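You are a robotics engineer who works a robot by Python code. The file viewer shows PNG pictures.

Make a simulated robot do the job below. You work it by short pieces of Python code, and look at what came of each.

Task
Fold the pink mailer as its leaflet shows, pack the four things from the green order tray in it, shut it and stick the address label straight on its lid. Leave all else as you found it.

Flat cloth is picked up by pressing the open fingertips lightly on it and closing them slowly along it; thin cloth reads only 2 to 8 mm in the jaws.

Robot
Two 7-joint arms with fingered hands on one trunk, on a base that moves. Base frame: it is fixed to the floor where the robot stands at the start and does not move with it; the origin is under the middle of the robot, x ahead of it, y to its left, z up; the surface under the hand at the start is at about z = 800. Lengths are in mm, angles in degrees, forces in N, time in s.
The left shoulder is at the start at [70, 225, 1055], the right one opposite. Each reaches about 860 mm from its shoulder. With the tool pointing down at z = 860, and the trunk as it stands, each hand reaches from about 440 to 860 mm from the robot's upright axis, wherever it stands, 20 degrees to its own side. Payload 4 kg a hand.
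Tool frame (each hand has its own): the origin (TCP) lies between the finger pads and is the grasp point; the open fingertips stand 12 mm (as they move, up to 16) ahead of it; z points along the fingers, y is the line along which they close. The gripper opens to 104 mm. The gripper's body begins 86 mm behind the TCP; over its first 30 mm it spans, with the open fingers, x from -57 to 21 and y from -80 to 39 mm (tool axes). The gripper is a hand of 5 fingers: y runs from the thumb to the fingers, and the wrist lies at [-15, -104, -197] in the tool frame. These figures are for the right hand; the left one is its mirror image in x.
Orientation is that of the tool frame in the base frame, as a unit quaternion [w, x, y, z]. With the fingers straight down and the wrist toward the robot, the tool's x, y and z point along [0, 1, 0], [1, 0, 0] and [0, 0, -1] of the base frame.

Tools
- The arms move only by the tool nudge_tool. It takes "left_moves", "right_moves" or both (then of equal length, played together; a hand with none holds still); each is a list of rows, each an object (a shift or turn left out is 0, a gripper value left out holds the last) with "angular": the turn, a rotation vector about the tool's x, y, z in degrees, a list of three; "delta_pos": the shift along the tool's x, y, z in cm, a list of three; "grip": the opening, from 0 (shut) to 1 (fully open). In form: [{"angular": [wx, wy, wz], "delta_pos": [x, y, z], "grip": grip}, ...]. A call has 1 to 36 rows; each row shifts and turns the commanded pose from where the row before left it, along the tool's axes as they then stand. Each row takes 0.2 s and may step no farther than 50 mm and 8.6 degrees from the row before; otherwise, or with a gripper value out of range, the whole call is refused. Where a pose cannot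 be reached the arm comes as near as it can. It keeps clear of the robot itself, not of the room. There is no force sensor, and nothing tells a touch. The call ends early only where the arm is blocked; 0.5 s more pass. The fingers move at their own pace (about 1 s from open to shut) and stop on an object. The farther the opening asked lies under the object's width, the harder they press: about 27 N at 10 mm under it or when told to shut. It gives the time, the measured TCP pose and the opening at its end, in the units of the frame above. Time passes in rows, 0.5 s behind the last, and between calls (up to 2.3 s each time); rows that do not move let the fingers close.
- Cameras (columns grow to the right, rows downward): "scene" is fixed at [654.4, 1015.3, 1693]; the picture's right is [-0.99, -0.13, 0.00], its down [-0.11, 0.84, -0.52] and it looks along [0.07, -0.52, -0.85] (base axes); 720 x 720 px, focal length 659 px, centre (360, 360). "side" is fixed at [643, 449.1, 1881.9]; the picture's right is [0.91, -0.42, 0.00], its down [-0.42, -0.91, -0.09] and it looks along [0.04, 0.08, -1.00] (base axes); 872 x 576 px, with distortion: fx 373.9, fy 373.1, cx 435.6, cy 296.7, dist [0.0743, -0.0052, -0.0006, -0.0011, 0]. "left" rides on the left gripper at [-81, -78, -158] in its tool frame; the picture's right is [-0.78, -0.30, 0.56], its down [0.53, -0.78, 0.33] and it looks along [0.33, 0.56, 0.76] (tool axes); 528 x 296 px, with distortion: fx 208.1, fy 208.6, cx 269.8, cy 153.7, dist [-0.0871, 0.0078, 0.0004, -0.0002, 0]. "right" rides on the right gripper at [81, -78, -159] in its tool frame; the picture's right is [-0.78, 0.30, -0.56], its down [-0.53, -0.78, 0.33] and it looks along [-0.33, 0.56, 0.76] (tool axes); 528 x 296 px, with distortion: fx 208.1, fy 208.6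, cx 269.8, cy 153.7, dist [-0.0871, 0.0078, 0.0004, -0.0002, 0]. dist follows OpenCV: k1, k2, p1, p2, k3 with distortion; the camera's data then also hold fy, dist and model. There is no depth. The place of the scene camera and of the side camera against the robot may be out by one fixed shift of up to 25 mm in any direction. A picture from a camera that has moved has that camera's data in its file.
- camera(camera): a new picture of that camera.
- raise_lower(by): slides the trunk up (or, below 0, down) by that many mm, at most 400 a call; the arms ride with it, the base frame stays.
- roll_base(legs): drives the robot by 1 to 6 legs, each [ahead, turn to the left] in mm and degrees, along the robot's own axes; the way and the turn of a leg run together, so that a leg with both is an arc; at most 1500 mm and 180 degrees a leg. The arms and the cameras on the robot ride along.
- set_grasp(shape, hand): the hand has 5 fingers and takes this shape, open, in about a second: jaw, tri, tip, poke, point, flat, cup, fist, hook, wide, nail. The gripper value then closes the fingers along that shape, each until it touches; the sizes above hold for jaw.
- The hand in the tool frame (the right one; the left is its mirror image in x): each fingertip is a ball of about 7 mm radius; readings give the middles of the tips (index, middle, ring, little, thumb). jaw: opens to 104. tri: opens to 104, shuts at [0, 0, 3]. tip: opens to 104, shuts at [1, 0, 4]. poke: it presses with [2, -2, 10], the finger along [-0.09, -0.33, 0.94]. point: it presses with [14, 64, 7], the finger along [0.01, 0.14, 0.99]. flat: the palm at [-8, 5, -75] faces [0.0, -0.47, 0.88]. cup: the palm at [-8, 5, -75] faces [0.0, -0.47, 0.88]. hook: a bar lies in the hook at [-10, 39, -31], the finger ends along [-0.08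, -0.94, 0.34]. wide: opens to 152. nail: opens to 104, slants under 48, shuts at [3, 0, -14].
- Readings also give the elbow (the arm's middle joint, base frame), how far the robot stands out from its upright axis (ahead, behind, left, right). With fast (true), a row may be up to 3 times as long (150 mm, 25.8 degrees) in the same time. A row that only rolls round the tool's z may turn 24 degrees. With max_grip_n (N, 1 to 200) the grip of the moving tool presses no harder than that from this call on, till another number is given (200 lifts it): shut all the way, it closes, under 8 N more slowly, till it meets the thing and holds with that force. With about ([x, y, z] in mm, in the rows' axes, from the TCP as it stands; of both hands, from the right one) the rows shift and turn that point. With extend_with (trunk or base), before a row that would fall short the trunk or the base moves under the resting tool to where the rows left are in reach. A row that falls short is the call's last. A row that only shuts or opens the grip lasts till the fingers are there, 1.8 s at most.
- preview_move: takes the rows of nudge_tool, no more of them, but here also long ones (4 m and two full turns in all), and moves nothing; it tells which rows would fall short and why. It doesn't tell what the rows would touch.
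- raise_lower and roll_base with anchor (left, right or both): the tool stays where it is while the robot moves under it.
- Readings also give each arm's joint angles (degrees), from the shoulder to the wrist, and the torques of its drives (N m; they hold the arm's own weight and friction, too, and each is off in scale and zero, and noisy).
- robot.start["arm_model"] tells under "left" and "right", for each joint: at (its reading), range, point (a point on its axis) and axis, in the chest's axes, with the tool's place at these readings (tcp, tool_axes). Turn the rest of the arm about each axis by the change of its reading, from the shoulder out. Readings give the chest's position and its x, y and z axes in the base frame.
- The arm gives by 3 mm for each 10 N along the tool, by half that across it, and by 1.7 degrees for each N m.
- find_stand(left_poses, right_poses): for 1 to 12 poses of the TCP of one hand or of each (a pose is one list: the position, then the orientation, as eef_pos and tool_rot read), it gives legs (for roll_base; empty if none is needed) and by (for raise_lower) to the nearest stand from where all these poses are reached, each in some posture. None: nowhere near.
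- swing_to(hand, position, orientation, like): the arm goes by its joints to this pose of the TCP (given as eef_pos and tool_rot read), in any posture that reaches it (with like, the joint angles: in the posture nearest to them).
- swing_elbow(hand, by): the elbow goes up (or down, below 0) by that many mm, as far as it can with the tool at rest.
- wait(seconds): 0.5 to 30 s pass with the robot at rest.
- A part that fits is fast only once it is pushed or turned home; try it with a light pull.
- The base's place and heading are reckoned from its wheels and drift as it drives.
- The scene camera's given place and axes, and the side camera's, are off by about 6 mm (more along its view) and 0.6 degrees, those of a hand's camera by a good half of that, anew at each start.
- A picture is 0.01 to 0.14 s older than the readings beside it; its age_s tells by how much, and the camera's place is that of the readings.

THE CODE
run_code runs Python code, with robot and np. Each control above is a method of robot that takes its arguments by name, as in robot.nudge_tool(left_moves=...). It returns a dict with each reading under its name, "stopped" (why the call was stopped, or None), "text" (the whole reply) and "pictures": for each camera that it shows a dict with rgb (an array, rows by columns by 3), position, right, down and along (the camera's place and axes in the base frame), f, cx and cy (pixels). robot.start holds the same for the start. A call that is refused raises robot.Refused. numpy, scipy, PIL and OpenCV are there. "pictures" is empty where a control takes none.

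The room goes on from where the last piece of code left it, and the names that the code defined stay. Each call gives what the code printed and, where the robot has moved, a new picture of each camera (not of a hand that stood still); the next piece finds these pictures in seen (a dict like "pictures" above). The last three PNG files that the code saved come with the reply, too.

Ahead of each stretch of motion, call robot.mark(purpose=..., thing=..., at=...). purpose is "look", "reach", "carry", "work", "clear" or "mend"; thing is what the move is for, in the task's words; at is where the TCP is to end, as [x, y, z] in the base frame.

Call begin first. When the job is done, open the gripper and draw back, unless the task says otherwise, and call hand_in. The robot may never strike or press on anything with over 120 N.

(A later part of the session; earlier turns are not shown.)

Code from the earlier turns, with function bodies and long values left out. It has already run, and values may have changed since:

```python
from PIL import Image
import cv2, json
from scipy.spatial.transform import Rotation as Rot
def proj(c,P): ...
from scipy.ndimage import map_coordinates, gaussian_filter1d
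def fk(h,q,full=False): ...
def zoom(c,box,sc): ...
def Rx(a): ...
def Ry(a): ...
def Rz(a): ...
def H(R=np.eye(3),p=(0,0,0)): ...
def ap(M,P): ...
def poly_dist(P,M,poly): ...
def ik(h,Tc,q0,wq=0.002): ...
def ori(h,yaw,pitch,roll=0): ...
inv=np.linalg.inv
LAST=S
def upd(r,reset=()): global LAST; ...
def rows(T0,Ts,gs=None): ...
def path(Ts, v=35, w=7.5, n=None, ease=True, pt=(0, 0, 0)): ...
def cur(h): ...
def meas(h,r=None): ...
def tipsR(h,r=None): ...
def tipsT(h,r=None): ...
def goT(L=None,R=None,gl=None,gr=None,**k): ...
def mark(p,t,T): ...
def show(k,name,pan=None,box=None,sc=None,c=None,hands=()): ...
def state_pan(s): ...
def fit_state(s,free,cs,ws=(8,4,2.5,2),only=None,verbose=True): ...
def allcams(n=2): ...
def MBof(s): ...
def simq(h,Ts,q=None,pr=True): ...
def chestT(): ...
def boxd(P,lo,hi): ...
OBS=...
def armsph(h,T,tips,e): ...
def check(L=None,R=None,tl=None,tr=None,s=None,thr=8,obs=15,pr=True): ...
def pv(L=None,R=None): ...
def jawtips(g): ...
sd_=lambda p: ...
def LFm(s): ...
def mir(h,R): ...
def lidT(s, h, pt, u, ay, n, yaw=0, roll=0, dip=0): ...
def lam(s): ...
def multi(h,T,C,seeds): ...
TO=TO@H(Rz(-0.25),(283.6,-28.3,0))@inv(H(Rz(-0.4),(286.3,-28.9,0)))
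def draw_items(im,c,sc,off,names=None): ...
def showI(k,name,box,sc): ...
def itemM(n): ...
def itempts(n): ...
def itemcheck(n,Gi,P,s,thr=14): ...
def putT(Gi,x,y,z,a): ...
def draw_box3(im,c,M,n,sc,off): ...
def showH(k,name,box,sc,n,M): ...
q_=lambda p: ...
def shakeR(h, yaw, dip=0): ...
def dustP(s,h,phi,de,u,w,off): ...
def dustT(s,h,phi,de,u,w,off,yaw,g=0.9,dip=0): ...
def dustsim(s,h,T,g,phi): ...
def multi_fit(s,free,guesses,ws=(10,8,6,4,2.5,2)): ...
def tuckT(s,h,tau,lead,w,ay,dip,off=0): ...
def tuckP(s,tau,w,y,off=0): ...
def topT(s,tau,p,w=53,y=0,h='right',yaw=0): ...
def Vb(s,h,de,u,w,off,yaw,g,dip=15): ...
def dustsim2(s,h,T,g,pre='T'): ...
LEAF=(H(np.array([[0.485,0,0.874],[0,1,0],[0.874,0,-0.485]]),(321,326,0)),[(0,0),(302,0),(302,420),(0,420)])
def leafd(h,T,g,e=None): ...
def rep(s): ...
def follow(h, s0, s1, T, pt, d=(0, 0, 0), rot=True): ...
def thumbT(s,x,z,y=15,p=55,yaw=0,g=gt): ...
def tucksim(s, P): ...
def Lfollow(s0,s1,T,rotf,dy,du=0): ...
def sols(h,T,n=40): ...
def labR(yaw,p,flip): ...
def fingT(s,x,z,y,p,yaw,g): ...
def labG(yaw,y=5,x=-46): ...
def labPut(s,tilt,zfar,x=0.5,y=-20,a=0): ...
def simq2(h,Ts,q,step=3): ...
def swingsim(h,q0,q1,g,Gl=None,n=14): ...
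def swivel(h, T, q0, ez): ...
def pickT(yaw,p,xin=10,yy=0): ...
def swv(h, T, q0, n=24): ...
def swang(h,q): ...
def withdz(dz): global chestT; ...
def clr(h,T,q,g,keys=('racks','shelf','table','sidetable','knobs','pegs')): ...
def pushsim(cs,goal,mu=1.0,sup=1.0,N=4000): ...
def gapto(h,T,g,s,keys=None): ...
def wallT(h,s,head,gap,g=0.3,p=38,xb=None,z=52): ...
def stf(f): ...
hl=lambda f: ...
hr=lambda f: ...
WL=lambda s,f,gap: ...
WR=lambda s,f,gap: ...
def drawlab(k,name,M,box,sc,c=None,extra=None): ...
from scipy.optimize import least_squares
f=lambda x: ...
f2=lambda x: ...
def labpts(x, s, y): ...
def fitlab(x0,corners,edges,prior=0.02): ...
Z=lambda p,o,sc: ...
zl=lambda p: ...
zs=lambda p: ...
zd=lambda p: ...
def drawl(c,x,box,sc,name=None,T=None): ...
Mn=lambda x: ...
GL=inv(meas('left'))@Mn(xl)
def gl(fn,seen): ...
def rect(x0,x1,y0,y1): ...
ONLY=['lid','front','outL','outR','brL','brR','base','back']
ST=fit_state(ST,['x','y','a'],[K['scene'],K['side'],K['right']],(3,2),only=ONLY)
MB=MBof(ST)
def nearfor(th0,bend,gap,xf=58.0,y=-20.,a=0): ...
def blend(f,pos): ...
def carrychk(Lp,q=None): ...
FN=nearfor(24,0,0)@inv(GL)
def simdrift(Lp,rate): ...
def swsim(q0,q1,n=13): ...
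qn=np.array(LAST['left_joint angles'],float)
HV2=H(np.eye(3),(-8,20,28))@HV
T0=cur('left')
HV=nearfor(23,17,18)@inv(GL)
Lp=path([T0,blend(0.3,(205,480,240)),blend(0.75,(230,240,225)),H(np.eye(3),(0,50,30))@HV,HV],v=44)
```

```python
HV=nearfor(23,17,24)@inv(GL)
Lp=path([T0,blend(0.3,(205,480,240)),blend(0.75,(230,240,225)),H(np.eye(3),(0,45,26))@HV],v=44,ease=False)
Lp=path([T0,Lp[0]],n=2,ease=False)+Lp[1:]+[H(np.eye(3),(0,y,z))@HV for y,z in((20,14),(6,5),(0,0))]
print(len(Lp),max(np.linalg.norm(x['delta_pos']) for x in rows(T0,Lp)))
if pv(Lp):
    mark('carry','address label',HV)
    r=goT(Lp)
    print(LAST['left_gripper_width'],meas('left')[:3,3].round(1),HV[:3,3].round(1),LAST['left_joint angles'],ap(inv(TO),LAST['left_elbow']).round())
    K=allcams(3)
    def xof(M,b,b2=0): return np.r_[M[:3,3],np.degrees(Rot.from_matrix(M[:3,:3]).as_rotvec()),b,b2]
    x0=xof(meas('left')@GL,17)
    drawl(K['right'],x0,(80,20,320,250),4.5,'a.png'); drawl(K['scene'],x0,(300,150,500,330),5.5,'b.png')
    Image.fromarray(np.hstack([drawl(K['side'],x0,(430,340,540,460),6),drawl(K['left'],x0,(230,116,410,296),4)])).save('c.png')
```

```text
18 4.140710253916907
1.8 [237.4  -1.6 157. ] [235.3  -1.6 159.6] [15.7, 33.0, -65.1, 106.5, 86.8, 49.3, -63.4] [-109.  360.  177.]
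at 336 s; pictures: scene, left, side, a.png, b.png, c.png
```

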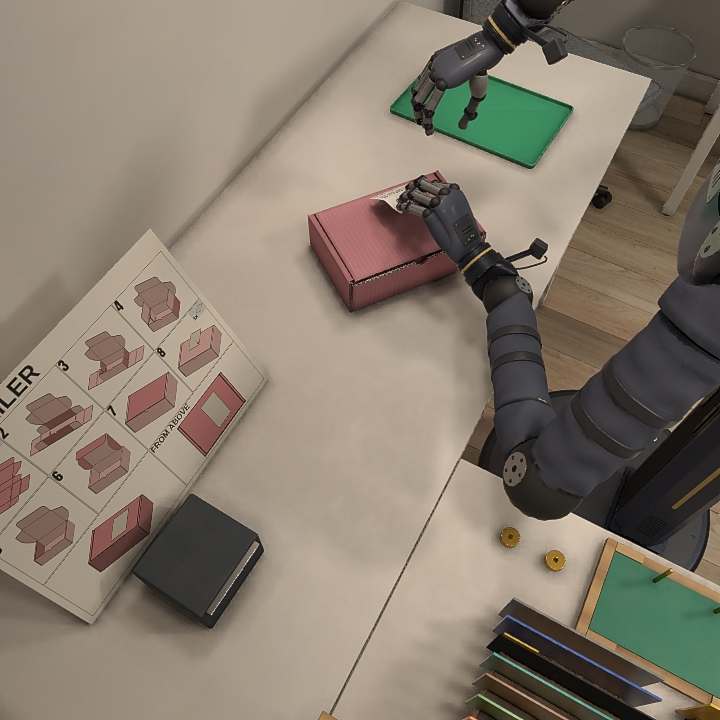

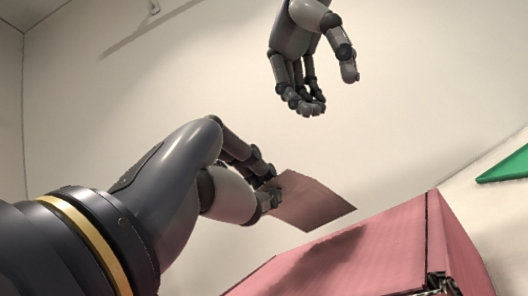

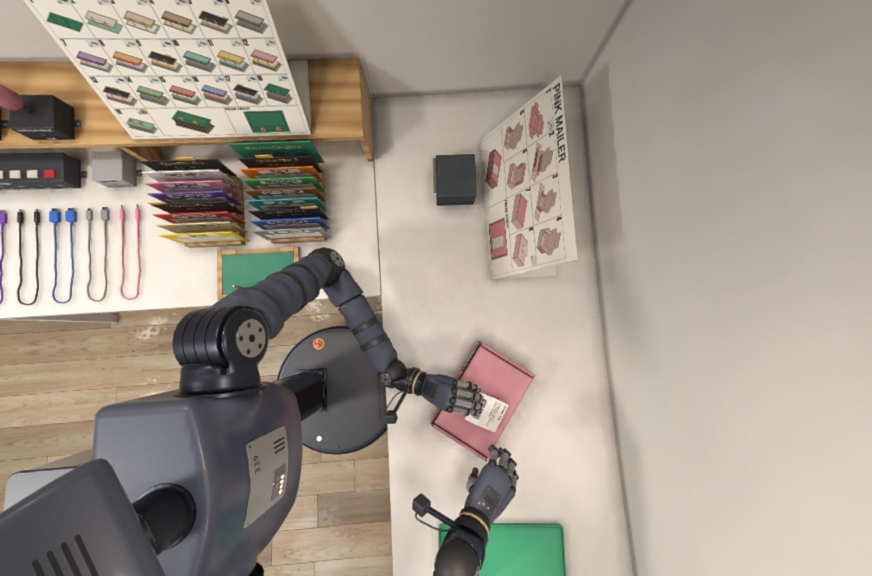

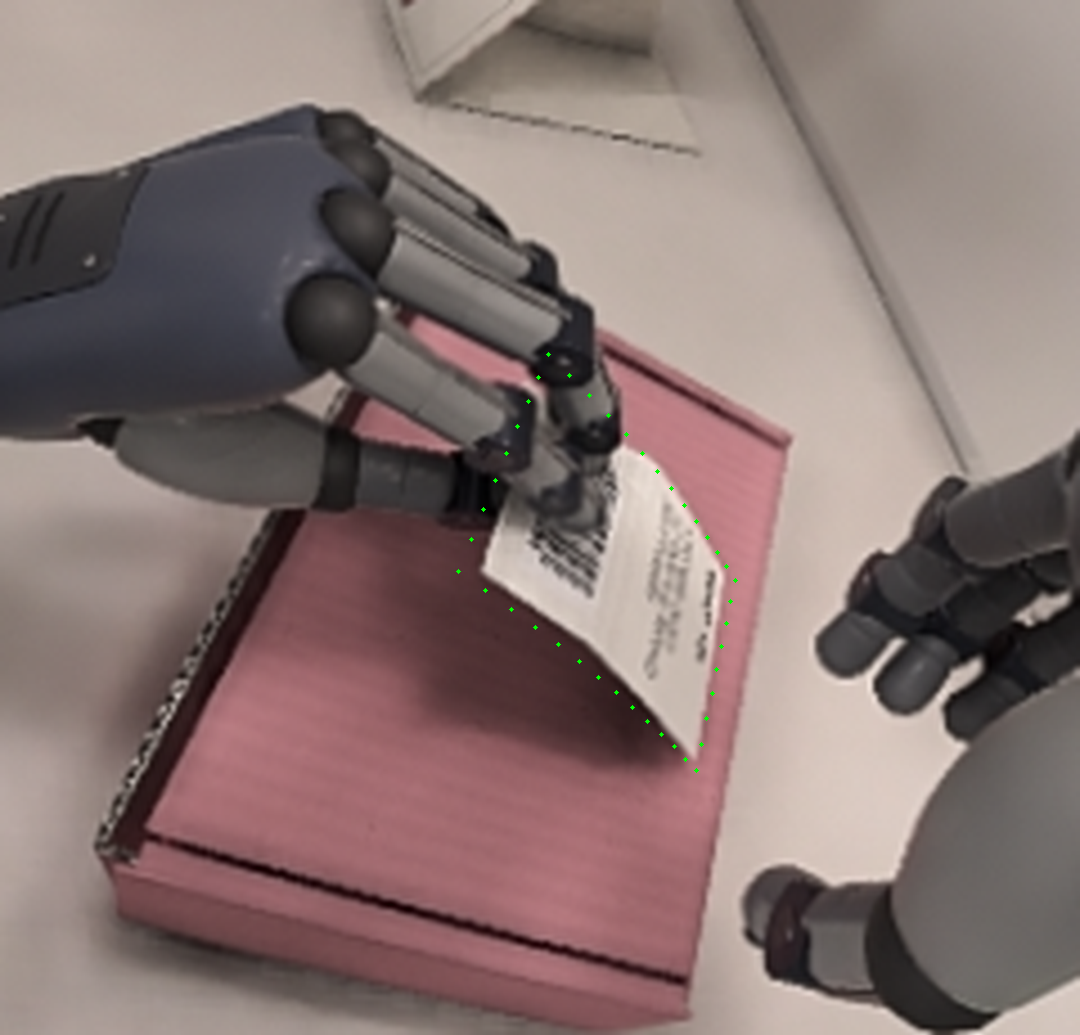

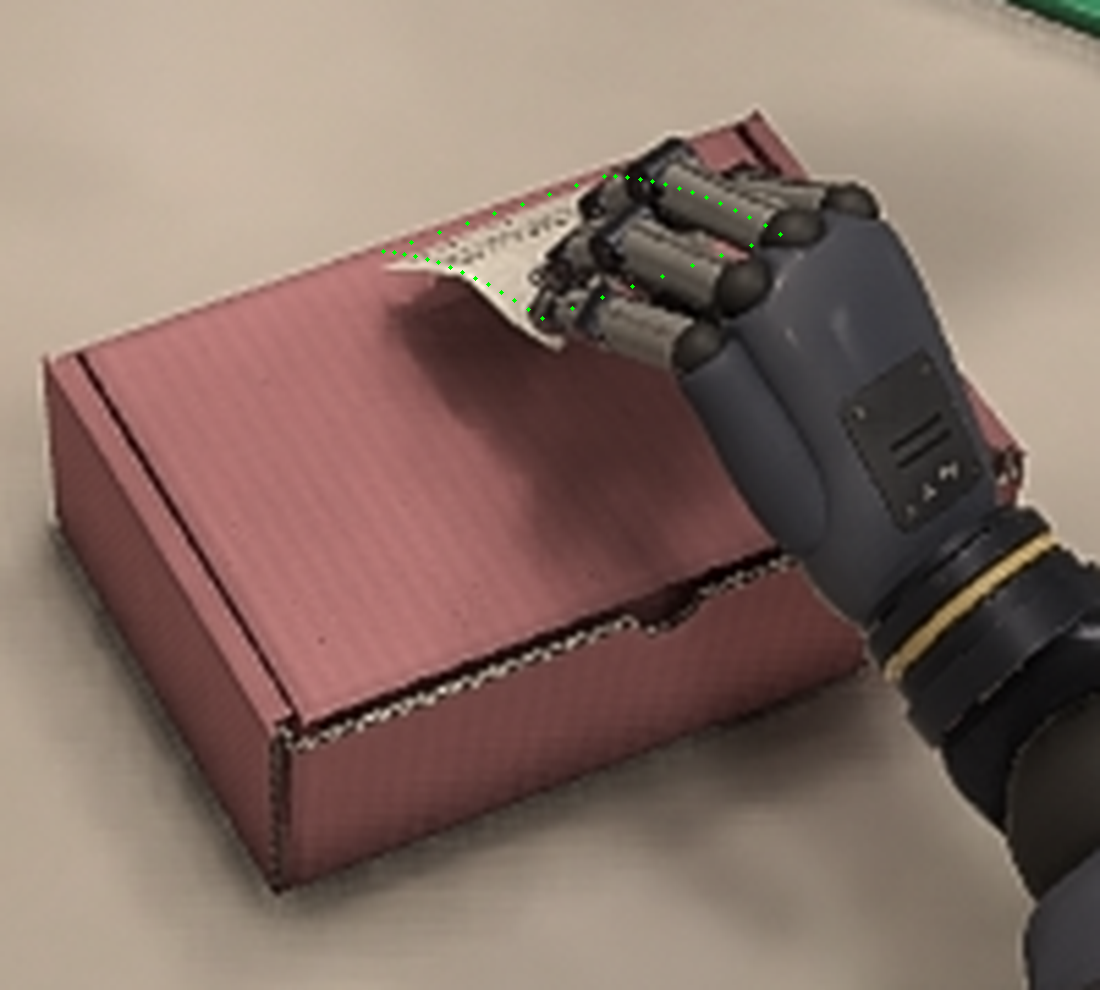

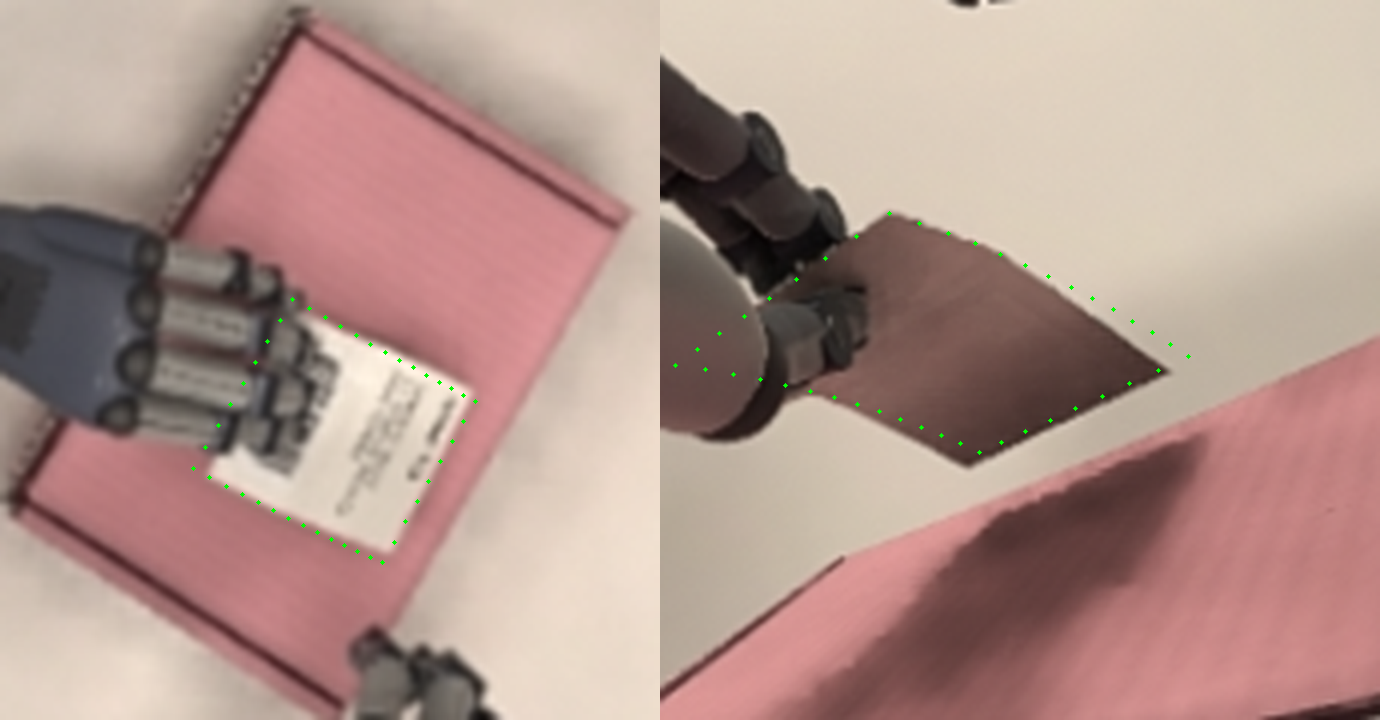

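```python
ST=fit_state(ST,['x','y','a'],list(K.values()),(3,2),only=ONLY); MB=MBof(ST)
for k in K: fit_state(ST,['x','y','a'],[K[k]],(3,2),only=ONLY)
def lab2(x,s,y):
    # x: near-edge middle pose (6), hinge angle, hinge place
    s=np.atleast_1d(s).astype(float); th=np.radians(x[6]); a=np.minimum(s,x[7]); b=s-a
    return ap(Mn(x),np.c_[a+b*np.cos(th),np.broadcast_to(y,s.shape),-b*np.sin(th)])
def fit2(x0,corners,edges,dims=False,pr=(0.02,)*8):
    def f(z):
        x=z[:8]; Ln,Wd=(z[8:] if dims else (115,77)); r=[]
        for c,(s,y),uv in corners: r+=list(proj(c,lab2(x,{'n':0,'k':x[7],'f':Ln}[s],y*Wd/2))[0]-uv)
        for c,e,uv in edges:
            P=lab2(x,np.linspace(0,Ln,60),e[1]*Wd/2) if e[0]=='y' else lab2(x,np.full(60,e[1]*Ln),np.linspace(-Wd/2,Wd/2,60))
            U=proj(c,P); i=min(np.linalg.norm(U-uv,axis=1).argmin(),58); t=U[i+1]-U[i]; t/=np.linalg.norm(t); r.append(t[0]*(uv-U[i])[1]-t[1]*(uv-U[i])[0])
        return np.r_[r,np.array(pr)*(x-x0)]
    s=least_squares(f,np.r_[x0,115,77] if dims else x0); print(s.x.round(1),'res',s.fun[:-8].round(1)); return s.x
def rep2(x,Ln=115,Wd=77):
    for nm,s in (('near',0),('kink',x[7]),('far',Ln)):
        P=ap(inv(MB),lab2(x,[s,s],np.array([-Wd/2,Wd/2]))); d=P[1]-P[0]; print(nm,P.mean(0).round(1),'yaw',round(np.degrees(np.arctan2(-d[0],d[1])),2),'roll',round(np.degrees(np.arcsin(d[2]/Wd)),2))
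    R=(inv(MB)@Mn(x))[:3,:3]; print('tab slope',round(np.degrees(np.arcsin(-R[2,0])),1),'hinge',round(x[6],1))
zr=lambda p:Z(p,(80,20),4.5); zl=lambda p:Z(p,(230,116),4); zd=lambda p:Z(p,(430,340),6); zs=lambda p:Z(p,(300,150),5.5)
cR,cL,cS,cD=K['right'],K['left'],K['scene'],K['side']
cor=[(cR,('n',-1),zr((483,572))),(cR,('k',-1),zr((587,640))),(cR,('f',-1),zr((695,758))),(cR,('f',1),zr((727,572))),(cR,('k',1),zr((650,457))),
(cL,('n',-1),zl((230,213))),(cL,('k',-1),zl((337,251))),(cL,('f',-1),zl((508,371))),(cL,('f',1),zl((308,466))),
(cD,('n',-1),zd((207,474))),(cD,('f',-1),zd((392,553))),(cD,('f',1),zd((474,388))),(cS,('f',1),zs((385,266))),(cS,('n',1),zs((558,349))),(cS,('k',1),zs((465,278)))]
edg=[(cL,('y',1),zl((155,393))),(cD,('y',1),zd((315,318)))]
x2=fit2(np.r_[x0[:6],18,45],cor,edg); rep2(x2)
x3=fit2(np.r_[x0[:6],18,45],cor,edg,True); rep2(x3[:8],*x3[8:])
Image.fromarray(zoom(cR,(170,100,260,200),11)).save('a.png'); Image.fromarray(zoom(cL,(245,150,375,250),9)).save('b.png')
```

```text
{'x': (264.6, 0.1), 'y': (1.6, 0.1), 'a': (-35.3, 0.1)} n [294, 238, 161, 239] med 0.32
{'x': (264.5, 0.2), 'y': (1.6, 0.2), 'a': (-35.1, 0.1)} n [295] med 0.25
{'x': (265.2, 0.3), 'y': (0.3, 0.3), 'a': (-35.3, 0.2)} n [223] med 0.23
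{'x': (274.7, 0.6), 'y': (-3.5, 0.4), 'a': (-35.0, 0.1)} n [174] med 0.22
{'x': (263.8, 0.2), 'y': (1.3, 0.2), 'a': (-35.7, 0.1)} n [240] med 0.28
[223.9  10.2 159.7   3.7  19.7 -32.   19.9  41.7] res [-2.8 -0.5  2.3  1.5  1.2  0.2 -0.4 -0.3 -1.6 -4.2  0.1  0.4  2.2 -0.7
  1.8 -1.7  0.1  1.  -1.1 -0.9 -0.5  0.  -0.4 -0.3 -1.6  1.  -3.1 -3.3
  0.9  0.1 -1.   1.7]
near [-38.2 -16.5 158.8] yaw 3.25 roll -1.84
kink [  1.  -14.7 144.7] yaw 3.25 roll -1.84
far [ 57.5 -13.   98. ] yaw 3.25 roll -1.84
tab slope 19.7 hinge 19.9
[224.3   9.1 159.2   3.6  20.1 -31.7  19.5  41.  113.2  73.5] res [-1.7 -0.8  2.7  0.8  1.2 -0.9 -1.   0.4 -2.1 -2.8  0.1  1.3  1.5  0.2
  0.3 -1.4  0.9  0.5 -0.5 -1.1 -0.3 -0.5 -1.   0.3 -0.3  0.8 -2.  -3.8
  2.1 -0.1 -0.1  0.8]
near [-37.3 -17.1 158.3] yaw 3.64 roll -2.04
kink [  1.2 -15.2 144.3] yaw 3.64 roll -2.04
far [ 56.9 -13.3  98.4] yaw 3.64 roll -2.04
tab slope 20.0 hinge 19.5
at 336 s; pictures: a.png, b.png
```

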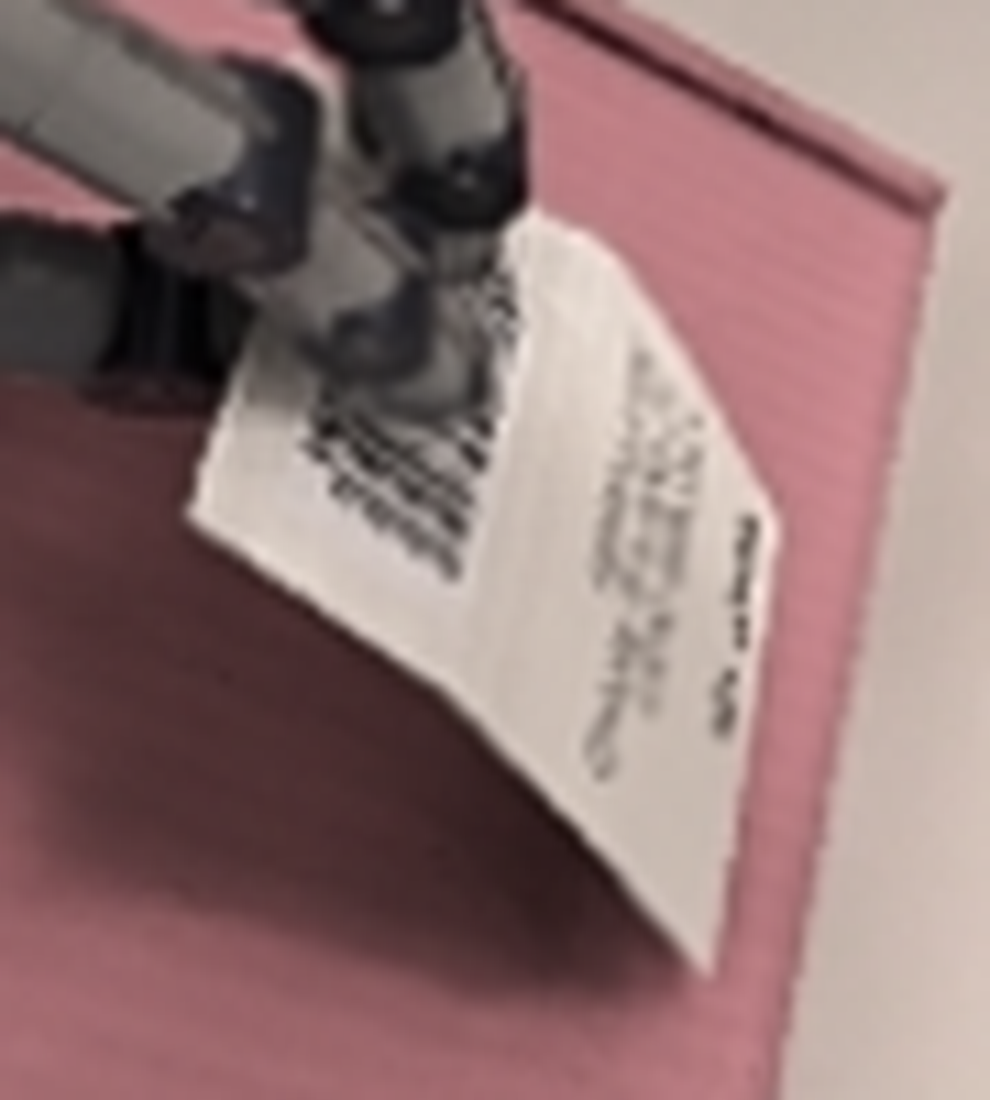

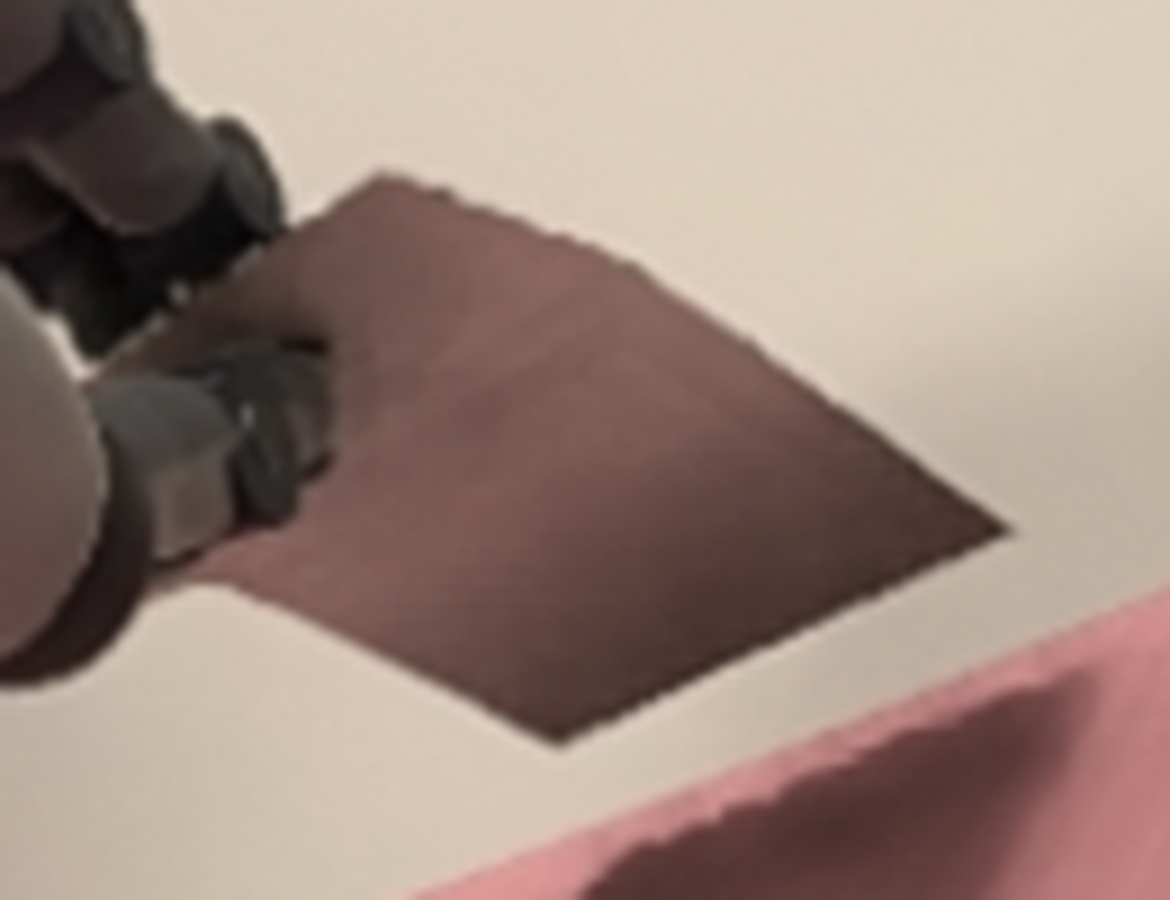

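```python
def lab3(x,s,y):
    # near-edge middle pose (6), hinge1 angle, hinge1 place, hinge2 angle, length, width
    s=np.atleast_1d(s).astype(float)*x[9]; k1=x[7]; k2=(x[7]+x[9])/2; t1=np.radians(x[6]); t2=t1+np.radians(x[8]); a=np.minimum(s,k1); b=np.clip(s-k1,0,k2-k1); c=np.maximum(s-k2,0)
    return ap(Mn(x),np.c_[a+b*np.cos(t1)+c*np.cos(t2),np.broadcast_to(y,s.shape)*x[10]/2,-b*np.sin(t1)-c*np.sin(t2)])
def edgefit(x0,vis,pr,ws=(4,2.5,2),off=0.7,Kc=None):
    Kc=Kc or K; x=np.array(x0,float); ks=list(vis); o=np.zeros((len(ks),2)); n=len(x)
    for w in ws:
        obs=[]
        for j,k in enumerate(ks):
            c=Kc[k]; lab=cv2.cvtColor(c['rgb'],cv2.COLOR_RGB2LAB).astype(float); S=[];D=[]
            for e,v,a,b in vis[k]:
                t=np.linspace(a,b,max(3,int(abs(b-a)*(22 if e=='y' else 8))))
                S+=[(u,v) if e=='y' else (v,u) for u in t]; D+=[(0.01,0) if e=='y' else (0,0.02)]*len(t)
            S=np.array(S,float);D=np.array(D); uv=proj(c,lab3(x,S[:,0],S[:,1]))+o[j]; t=proj(c,lab3(x,S[:,0]+D[:,0],S[:,1]+D[:,1]))+o[j]-uv; t/=np.linalg.norm(t,axis=1)[:,None]; nr=np.c_[-t[:,1],t[:,0]]
            ds=np.arange(-w-1,w+1.01,0.2); pts=uv[:,None,None]+ds[None,:,None,None]*nr[:,None,None]+np.array([-1,0,1])[None,None,:,None]*t[:,None,None]
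            p_=np.stack([map_coordinates(lab[...,i],[pts[...,1],pts[...,0]],order=3).mean(2) for i in range(3)],-1); g=gaussian_filter1d(np.linalg.norm(np.gradient(p_,0.2,axis=1),axis=-1),2,axis=1)*np.exp(-0.5*(ds/(1.5*w))**2); m=g.argmax(1); good=(m>1)&(m<len(ds)-2)
            obs.append((c,S[good],(uv+ds[m,None]*nr)[good],nr[good]))
        def f(z):
            oo=z[n:].reshape(-1,2); return np.concatenate([((proj(c,lab3(z[:n],S[:,0],S[:,1]))+oo[j]-p)*nr).sum(1) for j,(c,S,p,nr) in enumerate(obs)]+[np.array(pr)*(z[:n]-x0),off*z[n:]])
        s=least_squares(f,np.r_[x,o.ravel()],loss='soft_l1',f_scale=0.7); x=s.x[:n]; o=s.x[n:].reshape(-1,2)
    print(x.round(1),dict(zip(ks,o.round(1).tolist())),'med',np.median(abs(s.fun)).round(2)); return x
def rep3(x,M=None):
    M=MB if M is None else M
    for nm,s in (('near',0),('kink',x[7]/x[9]),('far',1)):
        P=ap(inv(M),lab3(x,[s,s],np.array([-1,1]))); d=P[1]-P[0]; print(' ',nm,P.mean(0).round(1),'yaw',round(np.degrees(np.arctan2(-d[0],d[1])),2),'roll',round(np.degrees(np.arcsin(d[2]/x[10])),2))
    R=(inv(M)@Mn(x))[:3,:3]; print('  tab slope',round(np.degrees(np.arcsin(-R[2,0])),1))
vis={'right':[('y',-1,0.03,0.97),('s',1,-0.9,0.9),('y',1,0.4,0.97),('s',0,-0.93,-0.7)],'left':[('y',-1,0.03,0.97),('s',1,-0.9,0.9),('y',1,0.45,0.97),('s',0,-0.93,-0.6)],'side':[('y',-1,0.05,0.95),('s',1,-0.85,0.85),('y',1,0.35,0.95)],'scene':[('y',1,0.05,0.9),('s',1,0.1,0.85)]}
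pr=[0.02]*7+[0.1,0.05,0.1,0.1]
x4=edgefit(np.r_[x2[:8],1,115,77],vis,pr); rep3(x4)
x5=edgefit(x4,{k:vis[k] for k in ('right','side','scene')},pr); rep3(x5)
x6=edgefit(x4,{k:vis[k] for k in ('left','side','scene')},pr); rep3(x6)
print((inv(meas('left'))@Mn(x4)).round(2))
```

```text
[229.1   9.  162.6   6.9  23.3 -32.1  13.9  36.7   2.4 115.3  76.7] {'right': [-2.7, 0.7], 'left': [-0.3, 0.1], 'side': [-1.4, 0.8], 'scene': [-4.0, -0.3]} med 0.15
  near [-33.3 -14.5 161.7] yaw 2.65 roll 0.05
  kink [  0.2 -13.  146.7] yaw 2.65 roll 0.05
  far [ 61.1 -10.1  97.2] yaw 2.65 roll 0.05
  tab slope 24.0
[227.8   8.2 161.7   5.6  22.1 -32.2  15.8  34.3   0.5 112.1  77.1] {'right': [-1.8, 0.1], 'side': [-0.4, 0.5], 'scene': [-4.2, -0.5]} med 0.19
  near [-33.9 -15.9 160.8] yaw 2.86 roll -0.8
  kink [ -2.2 -14.5 147.7] yaw 2.86 roll -0.8
  far [ 58.7 -12.1  99.3] yaw 2.86 roll -0.8
  tab slope 22.4
[228.8  10.  162.6   5.9  21.3 -31.7  16.3  37.2   1.  118.9  76.6] {'left': [-0.0, 0.1], 'side': [-2.7, 0.6], 'scene': [-2.4, 0.2]} med 0.16
  near [-34.1 -13.8 161.7] yaw 3.19 roll -0.18
  kink [  0.4 -12.  147.9] yaw 3.19 roll -0.18
  far [64.2 -8.6 96.9] yaw 3.19 roll -0.18
  tab slope 21.8
[[ -0.19   0.98  -0.08   6.89]
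 [ -0.1    0.07   0.99   1.54]
 [  0.98   0.2    0.08 -12.71]
 [  0.     0.     0.     1.  ]]
at 336 s; pictures: none, as the robot has not moved
```

```python
def nearM(far,th,be,yaw=0,roll=0):
    k=np.array([-78.5*np.cos(np.radians(be)),0,78.5*np.sin(np.radians(be))]); n=k+[-36.5*np.cos(np.radians(th)),0,36.5*np.sin(np.radians(th))]
    return MB@H(Rz(yaw)@Rx(roll),far)@H(Ry(th),n)
Mnow=nearM((59.5,-11,98.3),22.5,38.5,2.8,-0.3); GC=inv(cur('left'))@Mnow
hand=lambda far,th,be:nearM(far,th,be)@inv(GC)
FAR=np.array([58.0,-20,78.9])
Ls=[hand(FAR+[0.8,4.5,17],22.7,38.6),hand(FAR+[0,0,11],23,38.7),hand(FAR+[0,0,5.5],23,38.7),hand(FAR+[0,0,1.5],23,38.7),hand(FAR+[0,0,-0.5],23.3,37.5)]+[hand(FAR,t,b) for t,b in((25,32),(27,26.5),(29,21),(31,16),(32.5,13),(33,12))]
Ls[0]=nearM(FAR+[0.8,4.5,17],22.7,38.6,1.4)@inv(GC)
for T in Ls[3::2]+Ls[-1:]: print(ap(inv(MB),T[:3,3]).round(1),round(np.degrees(np.arccos(-T[2,2])),1),gapto('left',T,0,ST))
pinT=lambda x,y,z,yaw=90,p=1.5:MB@H(ori('right',yaw,p),(x,y,z))
RH=pinT(39,-72,132,86,3)
Rp=path([cur('right'),RH],n=len(Ls)); gr_=[0.3]*len(Ls)
check(Ls,Rp,tl=jawtips(0),tr=jawtips(0.3),s=ST,thr=6,obs=15)
check([Ls[-1]],[pinT(39,-20,87)],tl=jawtips(0),tr=jawtips(0.3),s=ST,thr=6,obs=15); print(ap(inv(MB)@pinT(39,-20,87),jawtips(0.3)).round(1))
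```

```text
[-23.6 -24.9 141.1] 70.9 (np.float64(37.46499084605218), 'front', 'T1', [-72.0, -36.0, 127.0])
[-28.5 -24.9 132.8] 69.0 (np.float64(29.828036449977944), 'front', 'T1', [-77.0, -36.0, 120.0])
[-34.3 -24.9 120.7] 65.0 (np.float64(20.430363485138372), 'front', 'T1', [-84.0, -36.0, 111.0])
[-36.6 -24.9 111.4] 61.6 (np.float64(14.142272332150807), 'front', 'T1', [-87.0, -36.0, 105.0])
[-36.8 -24.9 110.2] 61.1 (np.float64(13.412970265188846), 'front', 'T1', [-87.0, -36.0, 104.0])
end q {'left': [14, 36, -66, 108, 95, 43, -69], 'right': [80, 39, -100, 105, 61, -39, 26]}
0  r:lid/T3:-2
end q {'left': [14, 36, -65, 108, 95, 43, -69], 'right': [78, 27, -103, 90, 68, -34, 17]}
[[ 33.    2.7  83.9]
 [ 50.    2.7  83.6]
 [ 66.3   3.6  87.6]
 [ 81.3   3.7 101.7]
 [ 39.  -43.5  83.7]]
at 336 s; pictures: none, as the robot has not moved
```

```python
mark('carry','address label',Ls[-1])
r=goT(Ls,Rp,gr=gr_)
print(LAST['left_gripper_width'],ap(inv(MB),meas('left')[:3,3]).round(1))
K=allcams(3)
xe=np.r_[xof(nearM(FAR,33,12),-21)[:7],36.5,0,115,77]
def draw3(c,x,box,sc,name=None):
    im=zoom(c,box,sc); P=np.r_[lab3(x,np.linspace(0,1,14),-1),lab3(x,np.linspace(0,1,14),1),lab3(x,np.zeros(9),np.linspace(-1,1,9)),lab3(x,np.ones(9),np.linspace(-1,1,9))]
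    for u in (proj(c,P)+0.5-box[:2])*sc: cv2.circle(im,(int(u[0]),int(u[1])),2,(0,255,0),-1)
    if name: Image.fromarray(im).save(name)
    return im
draw3(K['right'],xe,(130,50,330,240),5.5,'a.png'); draw3(K['scene'],xe,(300,150,500,330),5.5,'b.png')
Image.fromarray(np.hstack([draw3(K['side'],xe,(430,340,540,460),6),draw3(K['left'],xe,(230,96,410,276),4)])).save('c.png')
```

```text
1.8 [-36.3 -23.5 109.7]
at 338 s; pictures: scene, right, left, side, a.png, b.png, c.png
```

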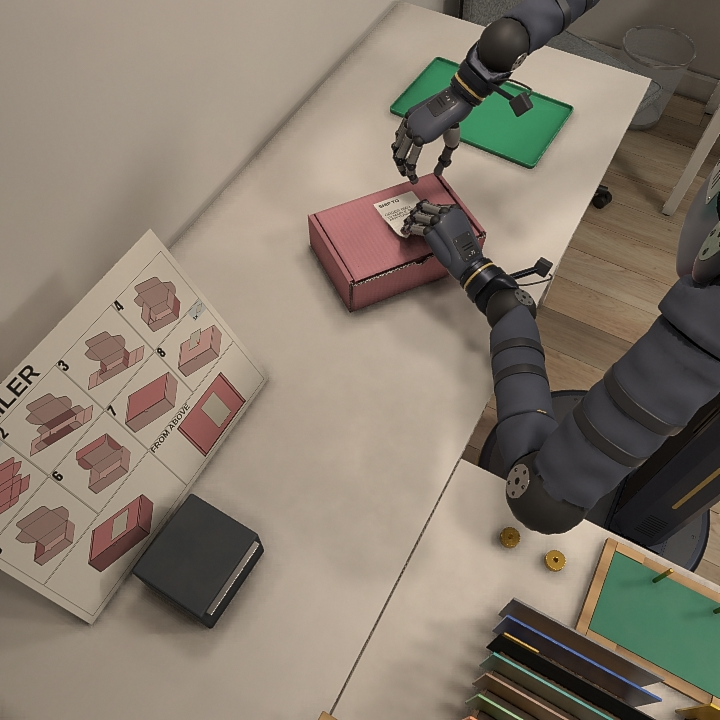

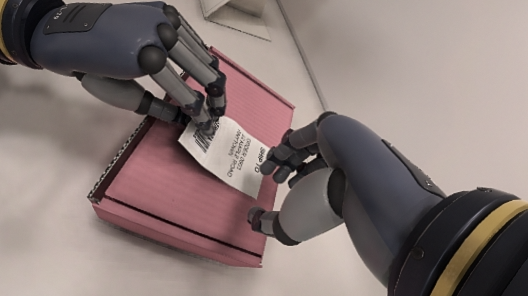

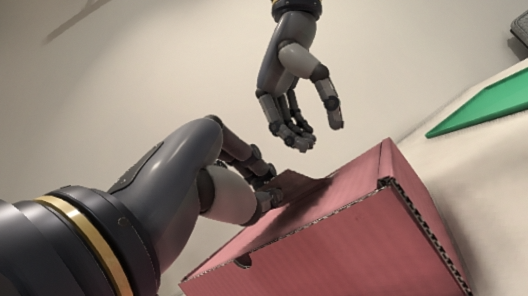

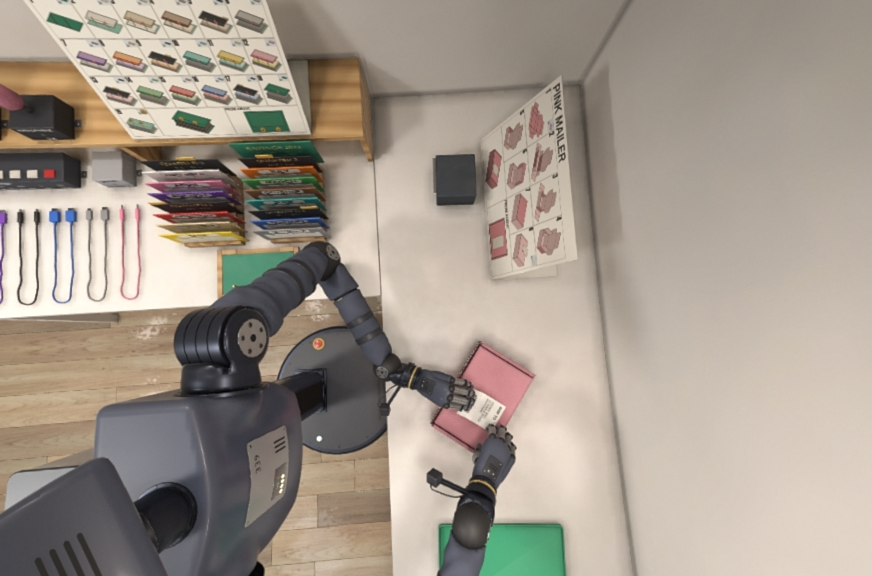

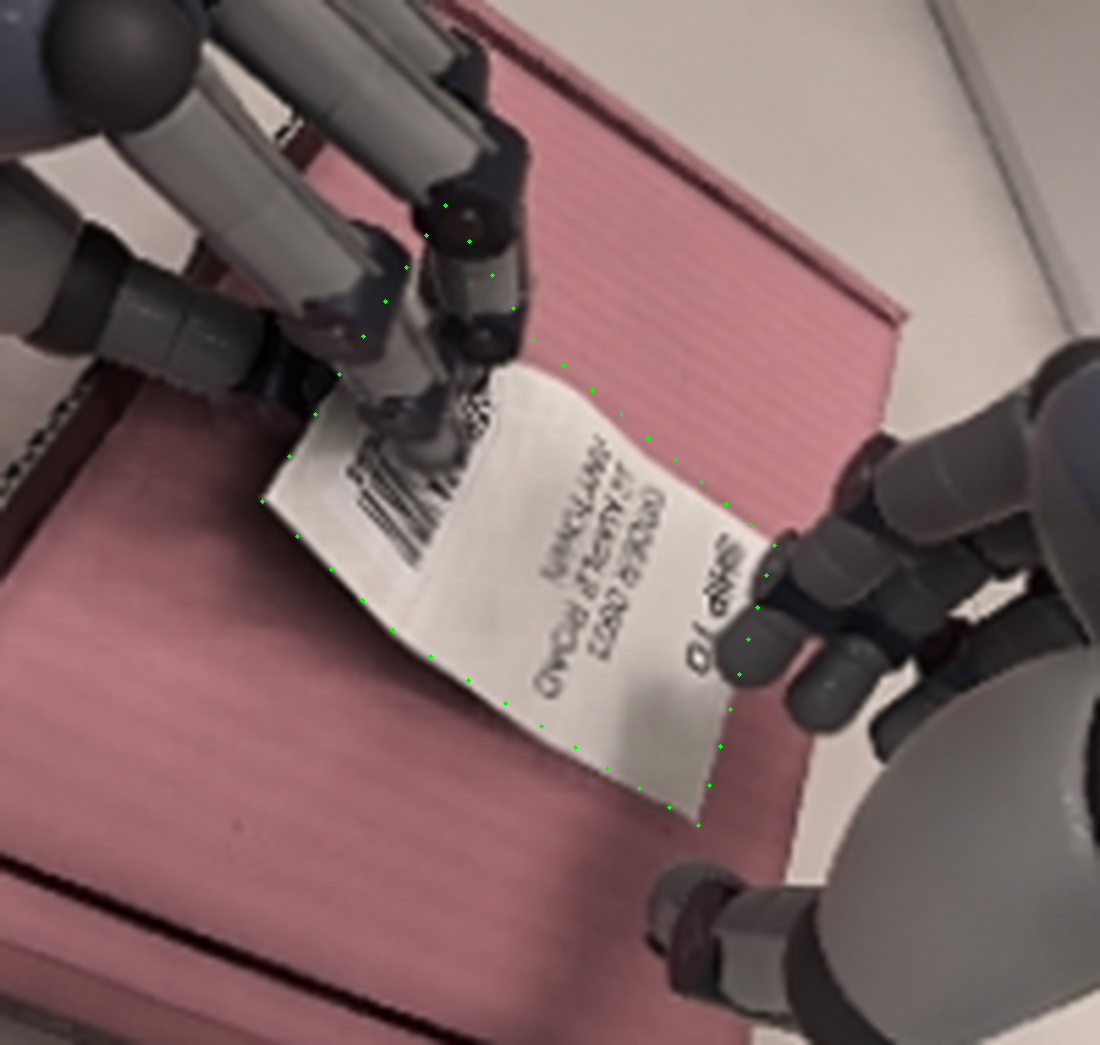

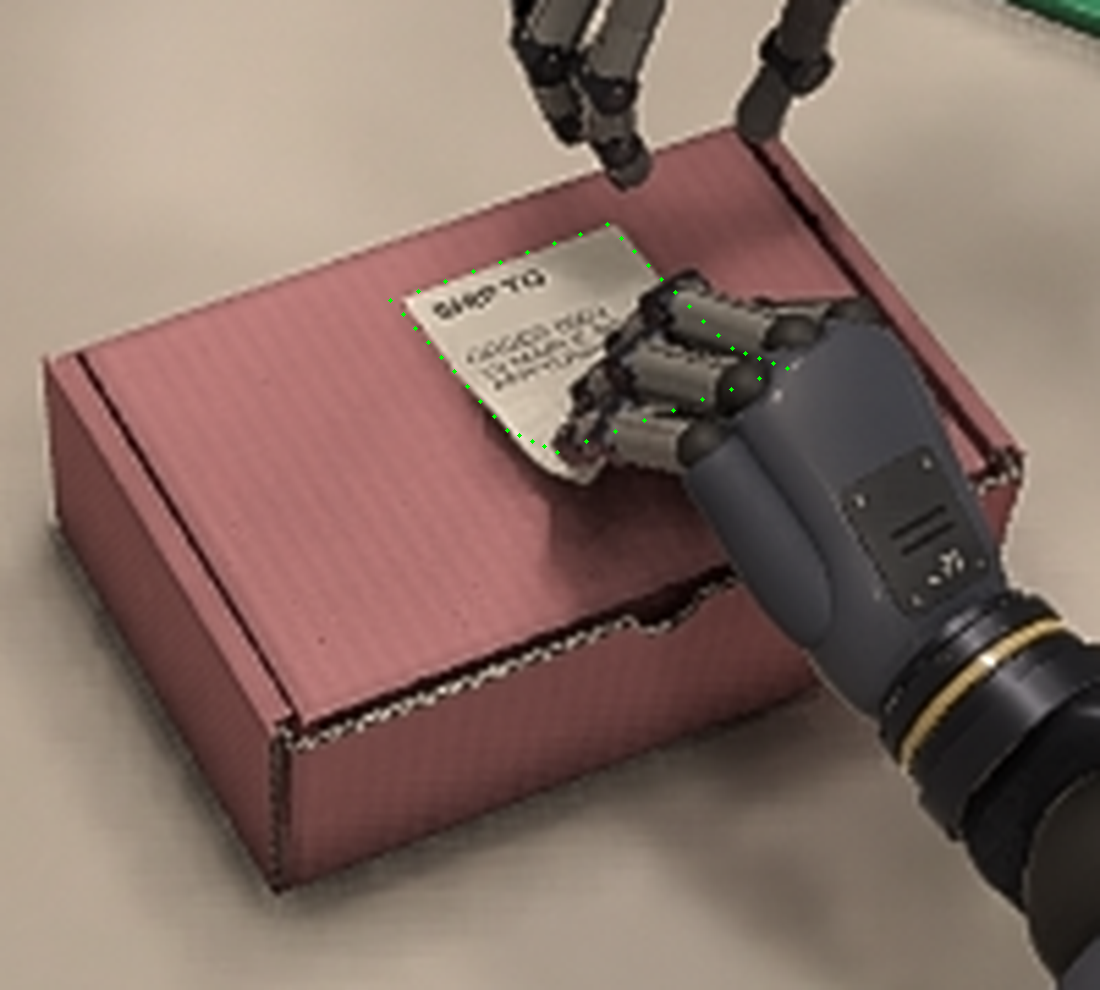

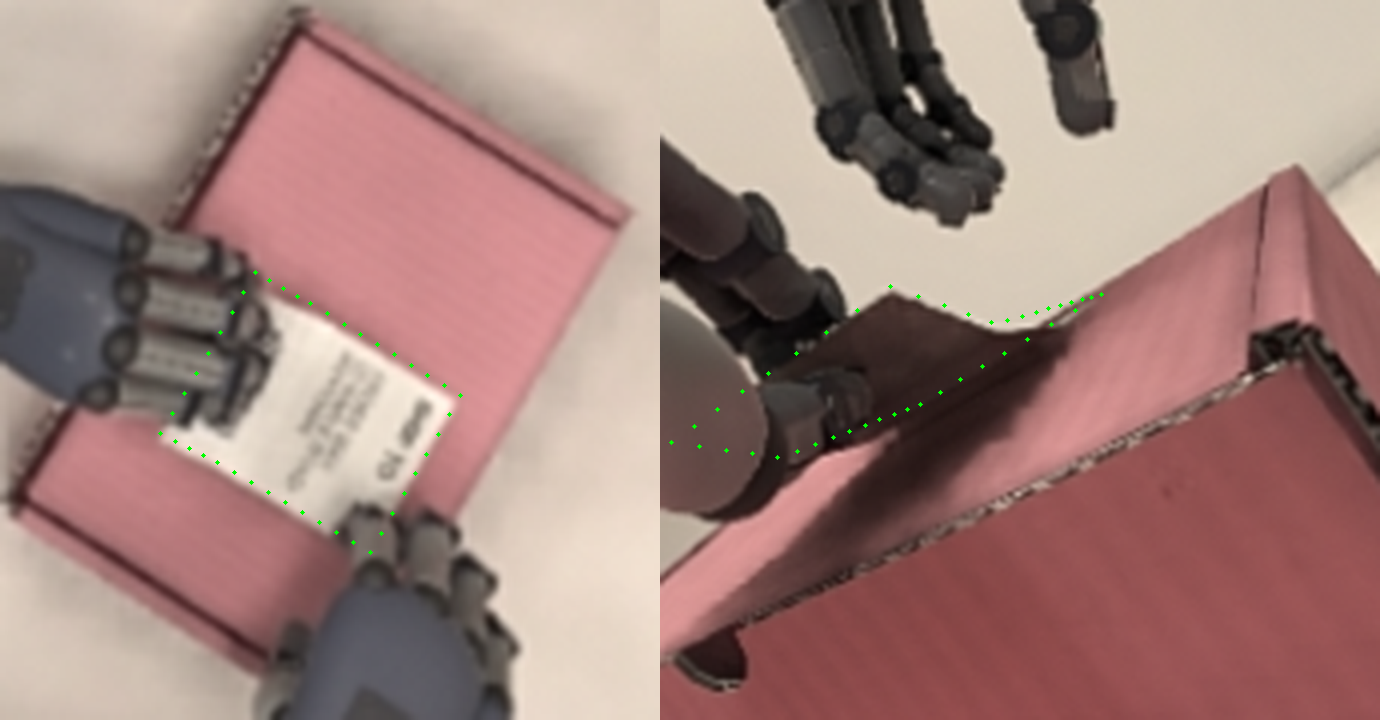

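```python
def lidortho(c,sc=5,x=(-95,95),y=(-135,135),M=None):
    M=MB if M is None else M
    X,Y=np.meshgrid(np.arange(x[1],x[0],-1/sc),np.arange(y[1],y[0],-1/sc),indexing='ij'); Zz=79.0-(80-X)*0.0125
    uv=proj(c,ap(M,np.stack([X,Y,Zz],-1).reshape(-1,3))).reshape(X.shape+(2,)).astype(np.float32)
    return cv2.remap(c['rgb'],uv[...,0],uv[...,1],cv2.INTER_CUBIC)
def lidedge(c,p0,p1,w=5,n=14,M=None):
    M=MB if M is None else M
    p0,p1=np.array(p0,float),np.array(p1,float); t=(p1-p0)/np.linalg.norm(p1-p0); nr=np.array([-t[1],t[0]]); u=np.linspace(0,np.linalg.norm(p1-p0),n); ds=np.arange(-w,w+.01,0.1)
    P=p0+u[:,None,None,None]*t+ds[None,:,None,None]*nr+np.array([-1.5,0,1.5])[None,None,:,None]*t; P3=np.concatenate([P,79.0-(80-P[...,:1])*0.0125],-1)
    uv=proj(c,ap(M,P3.reshape(-1,3))).reshape(P.shape); lab=cv2.cvtColor(c['rgb'],cv2.COLOR_RGB2LAB).astype(float)
    pr_=np.stack([map_coordinates(lab[...,i],[uv[...,1],uv[...,0]],order=3).mean(2) for i in range(3)],-1); g=gaussian_filter1d(np.linalg.norm(np.gradient(pr_,axis=1),axis=-1),6,axis=1); d=ds[g.argmax(1)]
    s=least_squares(lambda z:z[0]+z[1]*(u-u.mean())-d,[0,0],loss='soft_l1',f_scale=0.3)
    return ((p0+p1)/2+s.x[0]*nr).round(1).tolist(),round(float(np.degrees(s.x[1])),2),round(float(np.std(s.fun)),2)
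for k,yr in (('right',(-54,-30)),('scene',(-52,12)),('side',(-35,12))):
    print(k,'far',lidedge(K[k],(58,yr[0]),(58,yr[1])),'hinge',lidedge(K[k],(82,-100 if k!='side' else -20),(82,-45 if k=='right' else 100)),'R',lidedge(K[k],(20,-58.5),(54,-58.5)) if k!='side' else '','L',lidedge(K[k],(22,18.5),(52,18.5)))
Image.fromarray(np.vstack([lidortho(K[k],4,x=(-40,95)) for k in ('right','scene')])).save('a.png')
```

```text
right far ([57.3, -42.0], 0.01, 0.09) hinge ([83.2, -72.5], 2.93, 2.43) R ([37.0, -57.2], -1.76, 0.13) L ([37.0, 20.3], -3.45, 0.08)
scene far ([57.3, -20.0], 0.16, 0.11) hinge ([81.1, 0.0], -0.08, 1.13) R ([37.0, -61.7], -0.19, 2.38) L ([37.0, 14.0], 3.13, 0.22)
side far ([57.8, -11.5], 0.23, 0.14) hinge ([82.5, 40.0], -0.12, 0.18) R  L ([37.0, 15.1], 0.23, 0.13)
at 338 s; pictures: a.png
```

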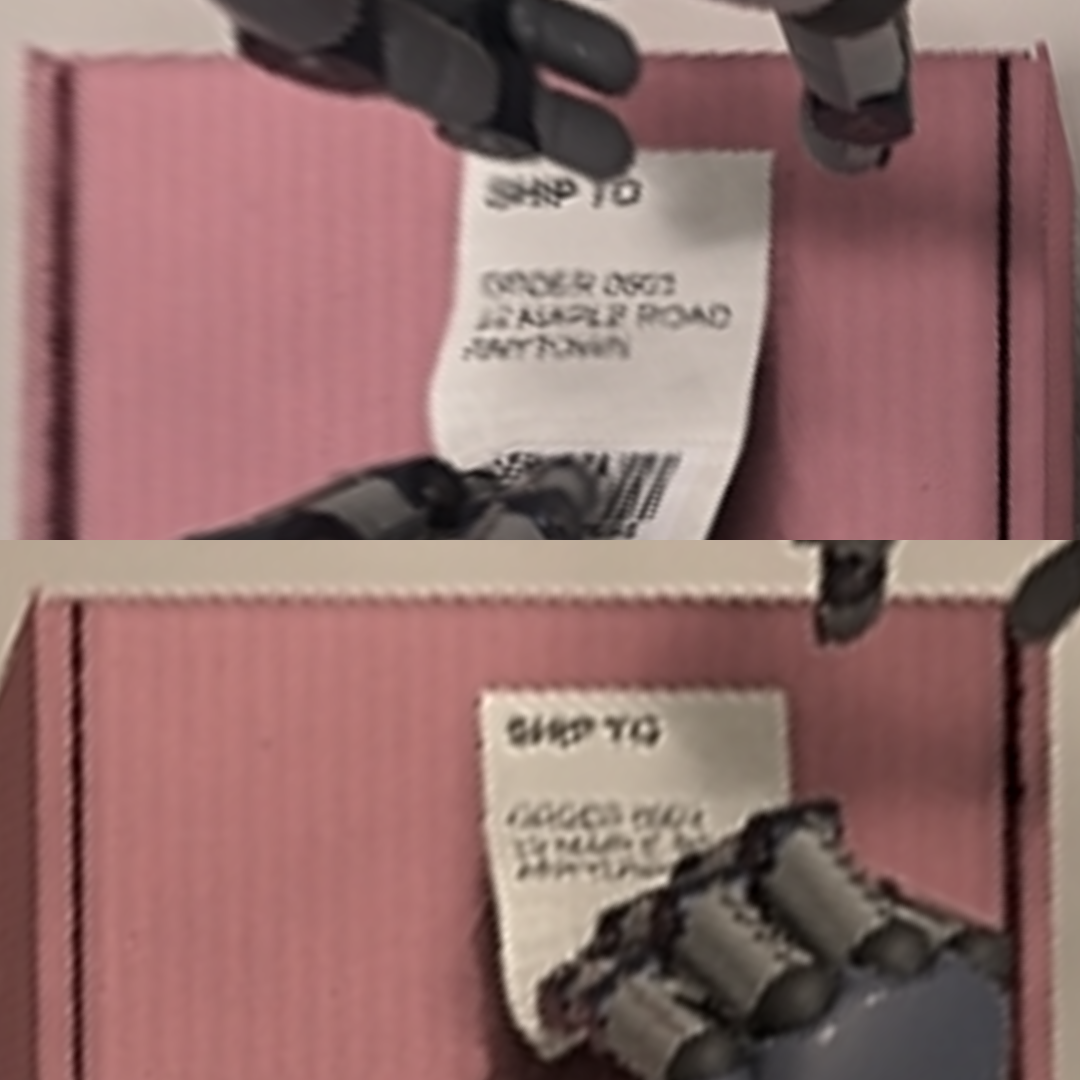

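```python
Rp=path([cur('right'),pinT(39,-34,116,89,2),pinT(39,-21,101)],v=18,ease=False)+[pinT(39,-21,95),pinT(39,-21,90.5),pinT(39,-21,87.5),pinT(39,-21,87.5)]
tq0=np.array(LAST['right_joint torques']); r0=LAST
mark('work','address label',Rp[-1])
r=goT(None,Rp)
print(ap(inv(MB),meas('right')[:3,3]).round(1),ap(inv(MB),tipsT('right')).round(1))
K=allcams(3)
draw3(K['right'],xe,(130,50,330,260),5,'a.png'); draw3(K['scene'],xe,(300,150,500,330),5.5,'b.png'); show('left','c.png',box=(230,96,410,276),sc=5,c=K['left']);
```

```text
[ 37.9 -19.6  92.3] [[ 32.4   2.8  88.6]
 [ 49.    3.4  89.1]
 [ 66.6   4.3  92.6]
 [ 80.    6.6 104.5]
 [ 37.6 -44.1  88.7]]
at 340 s; pictures: scene, right, side, a.png, b.png, c.png
```

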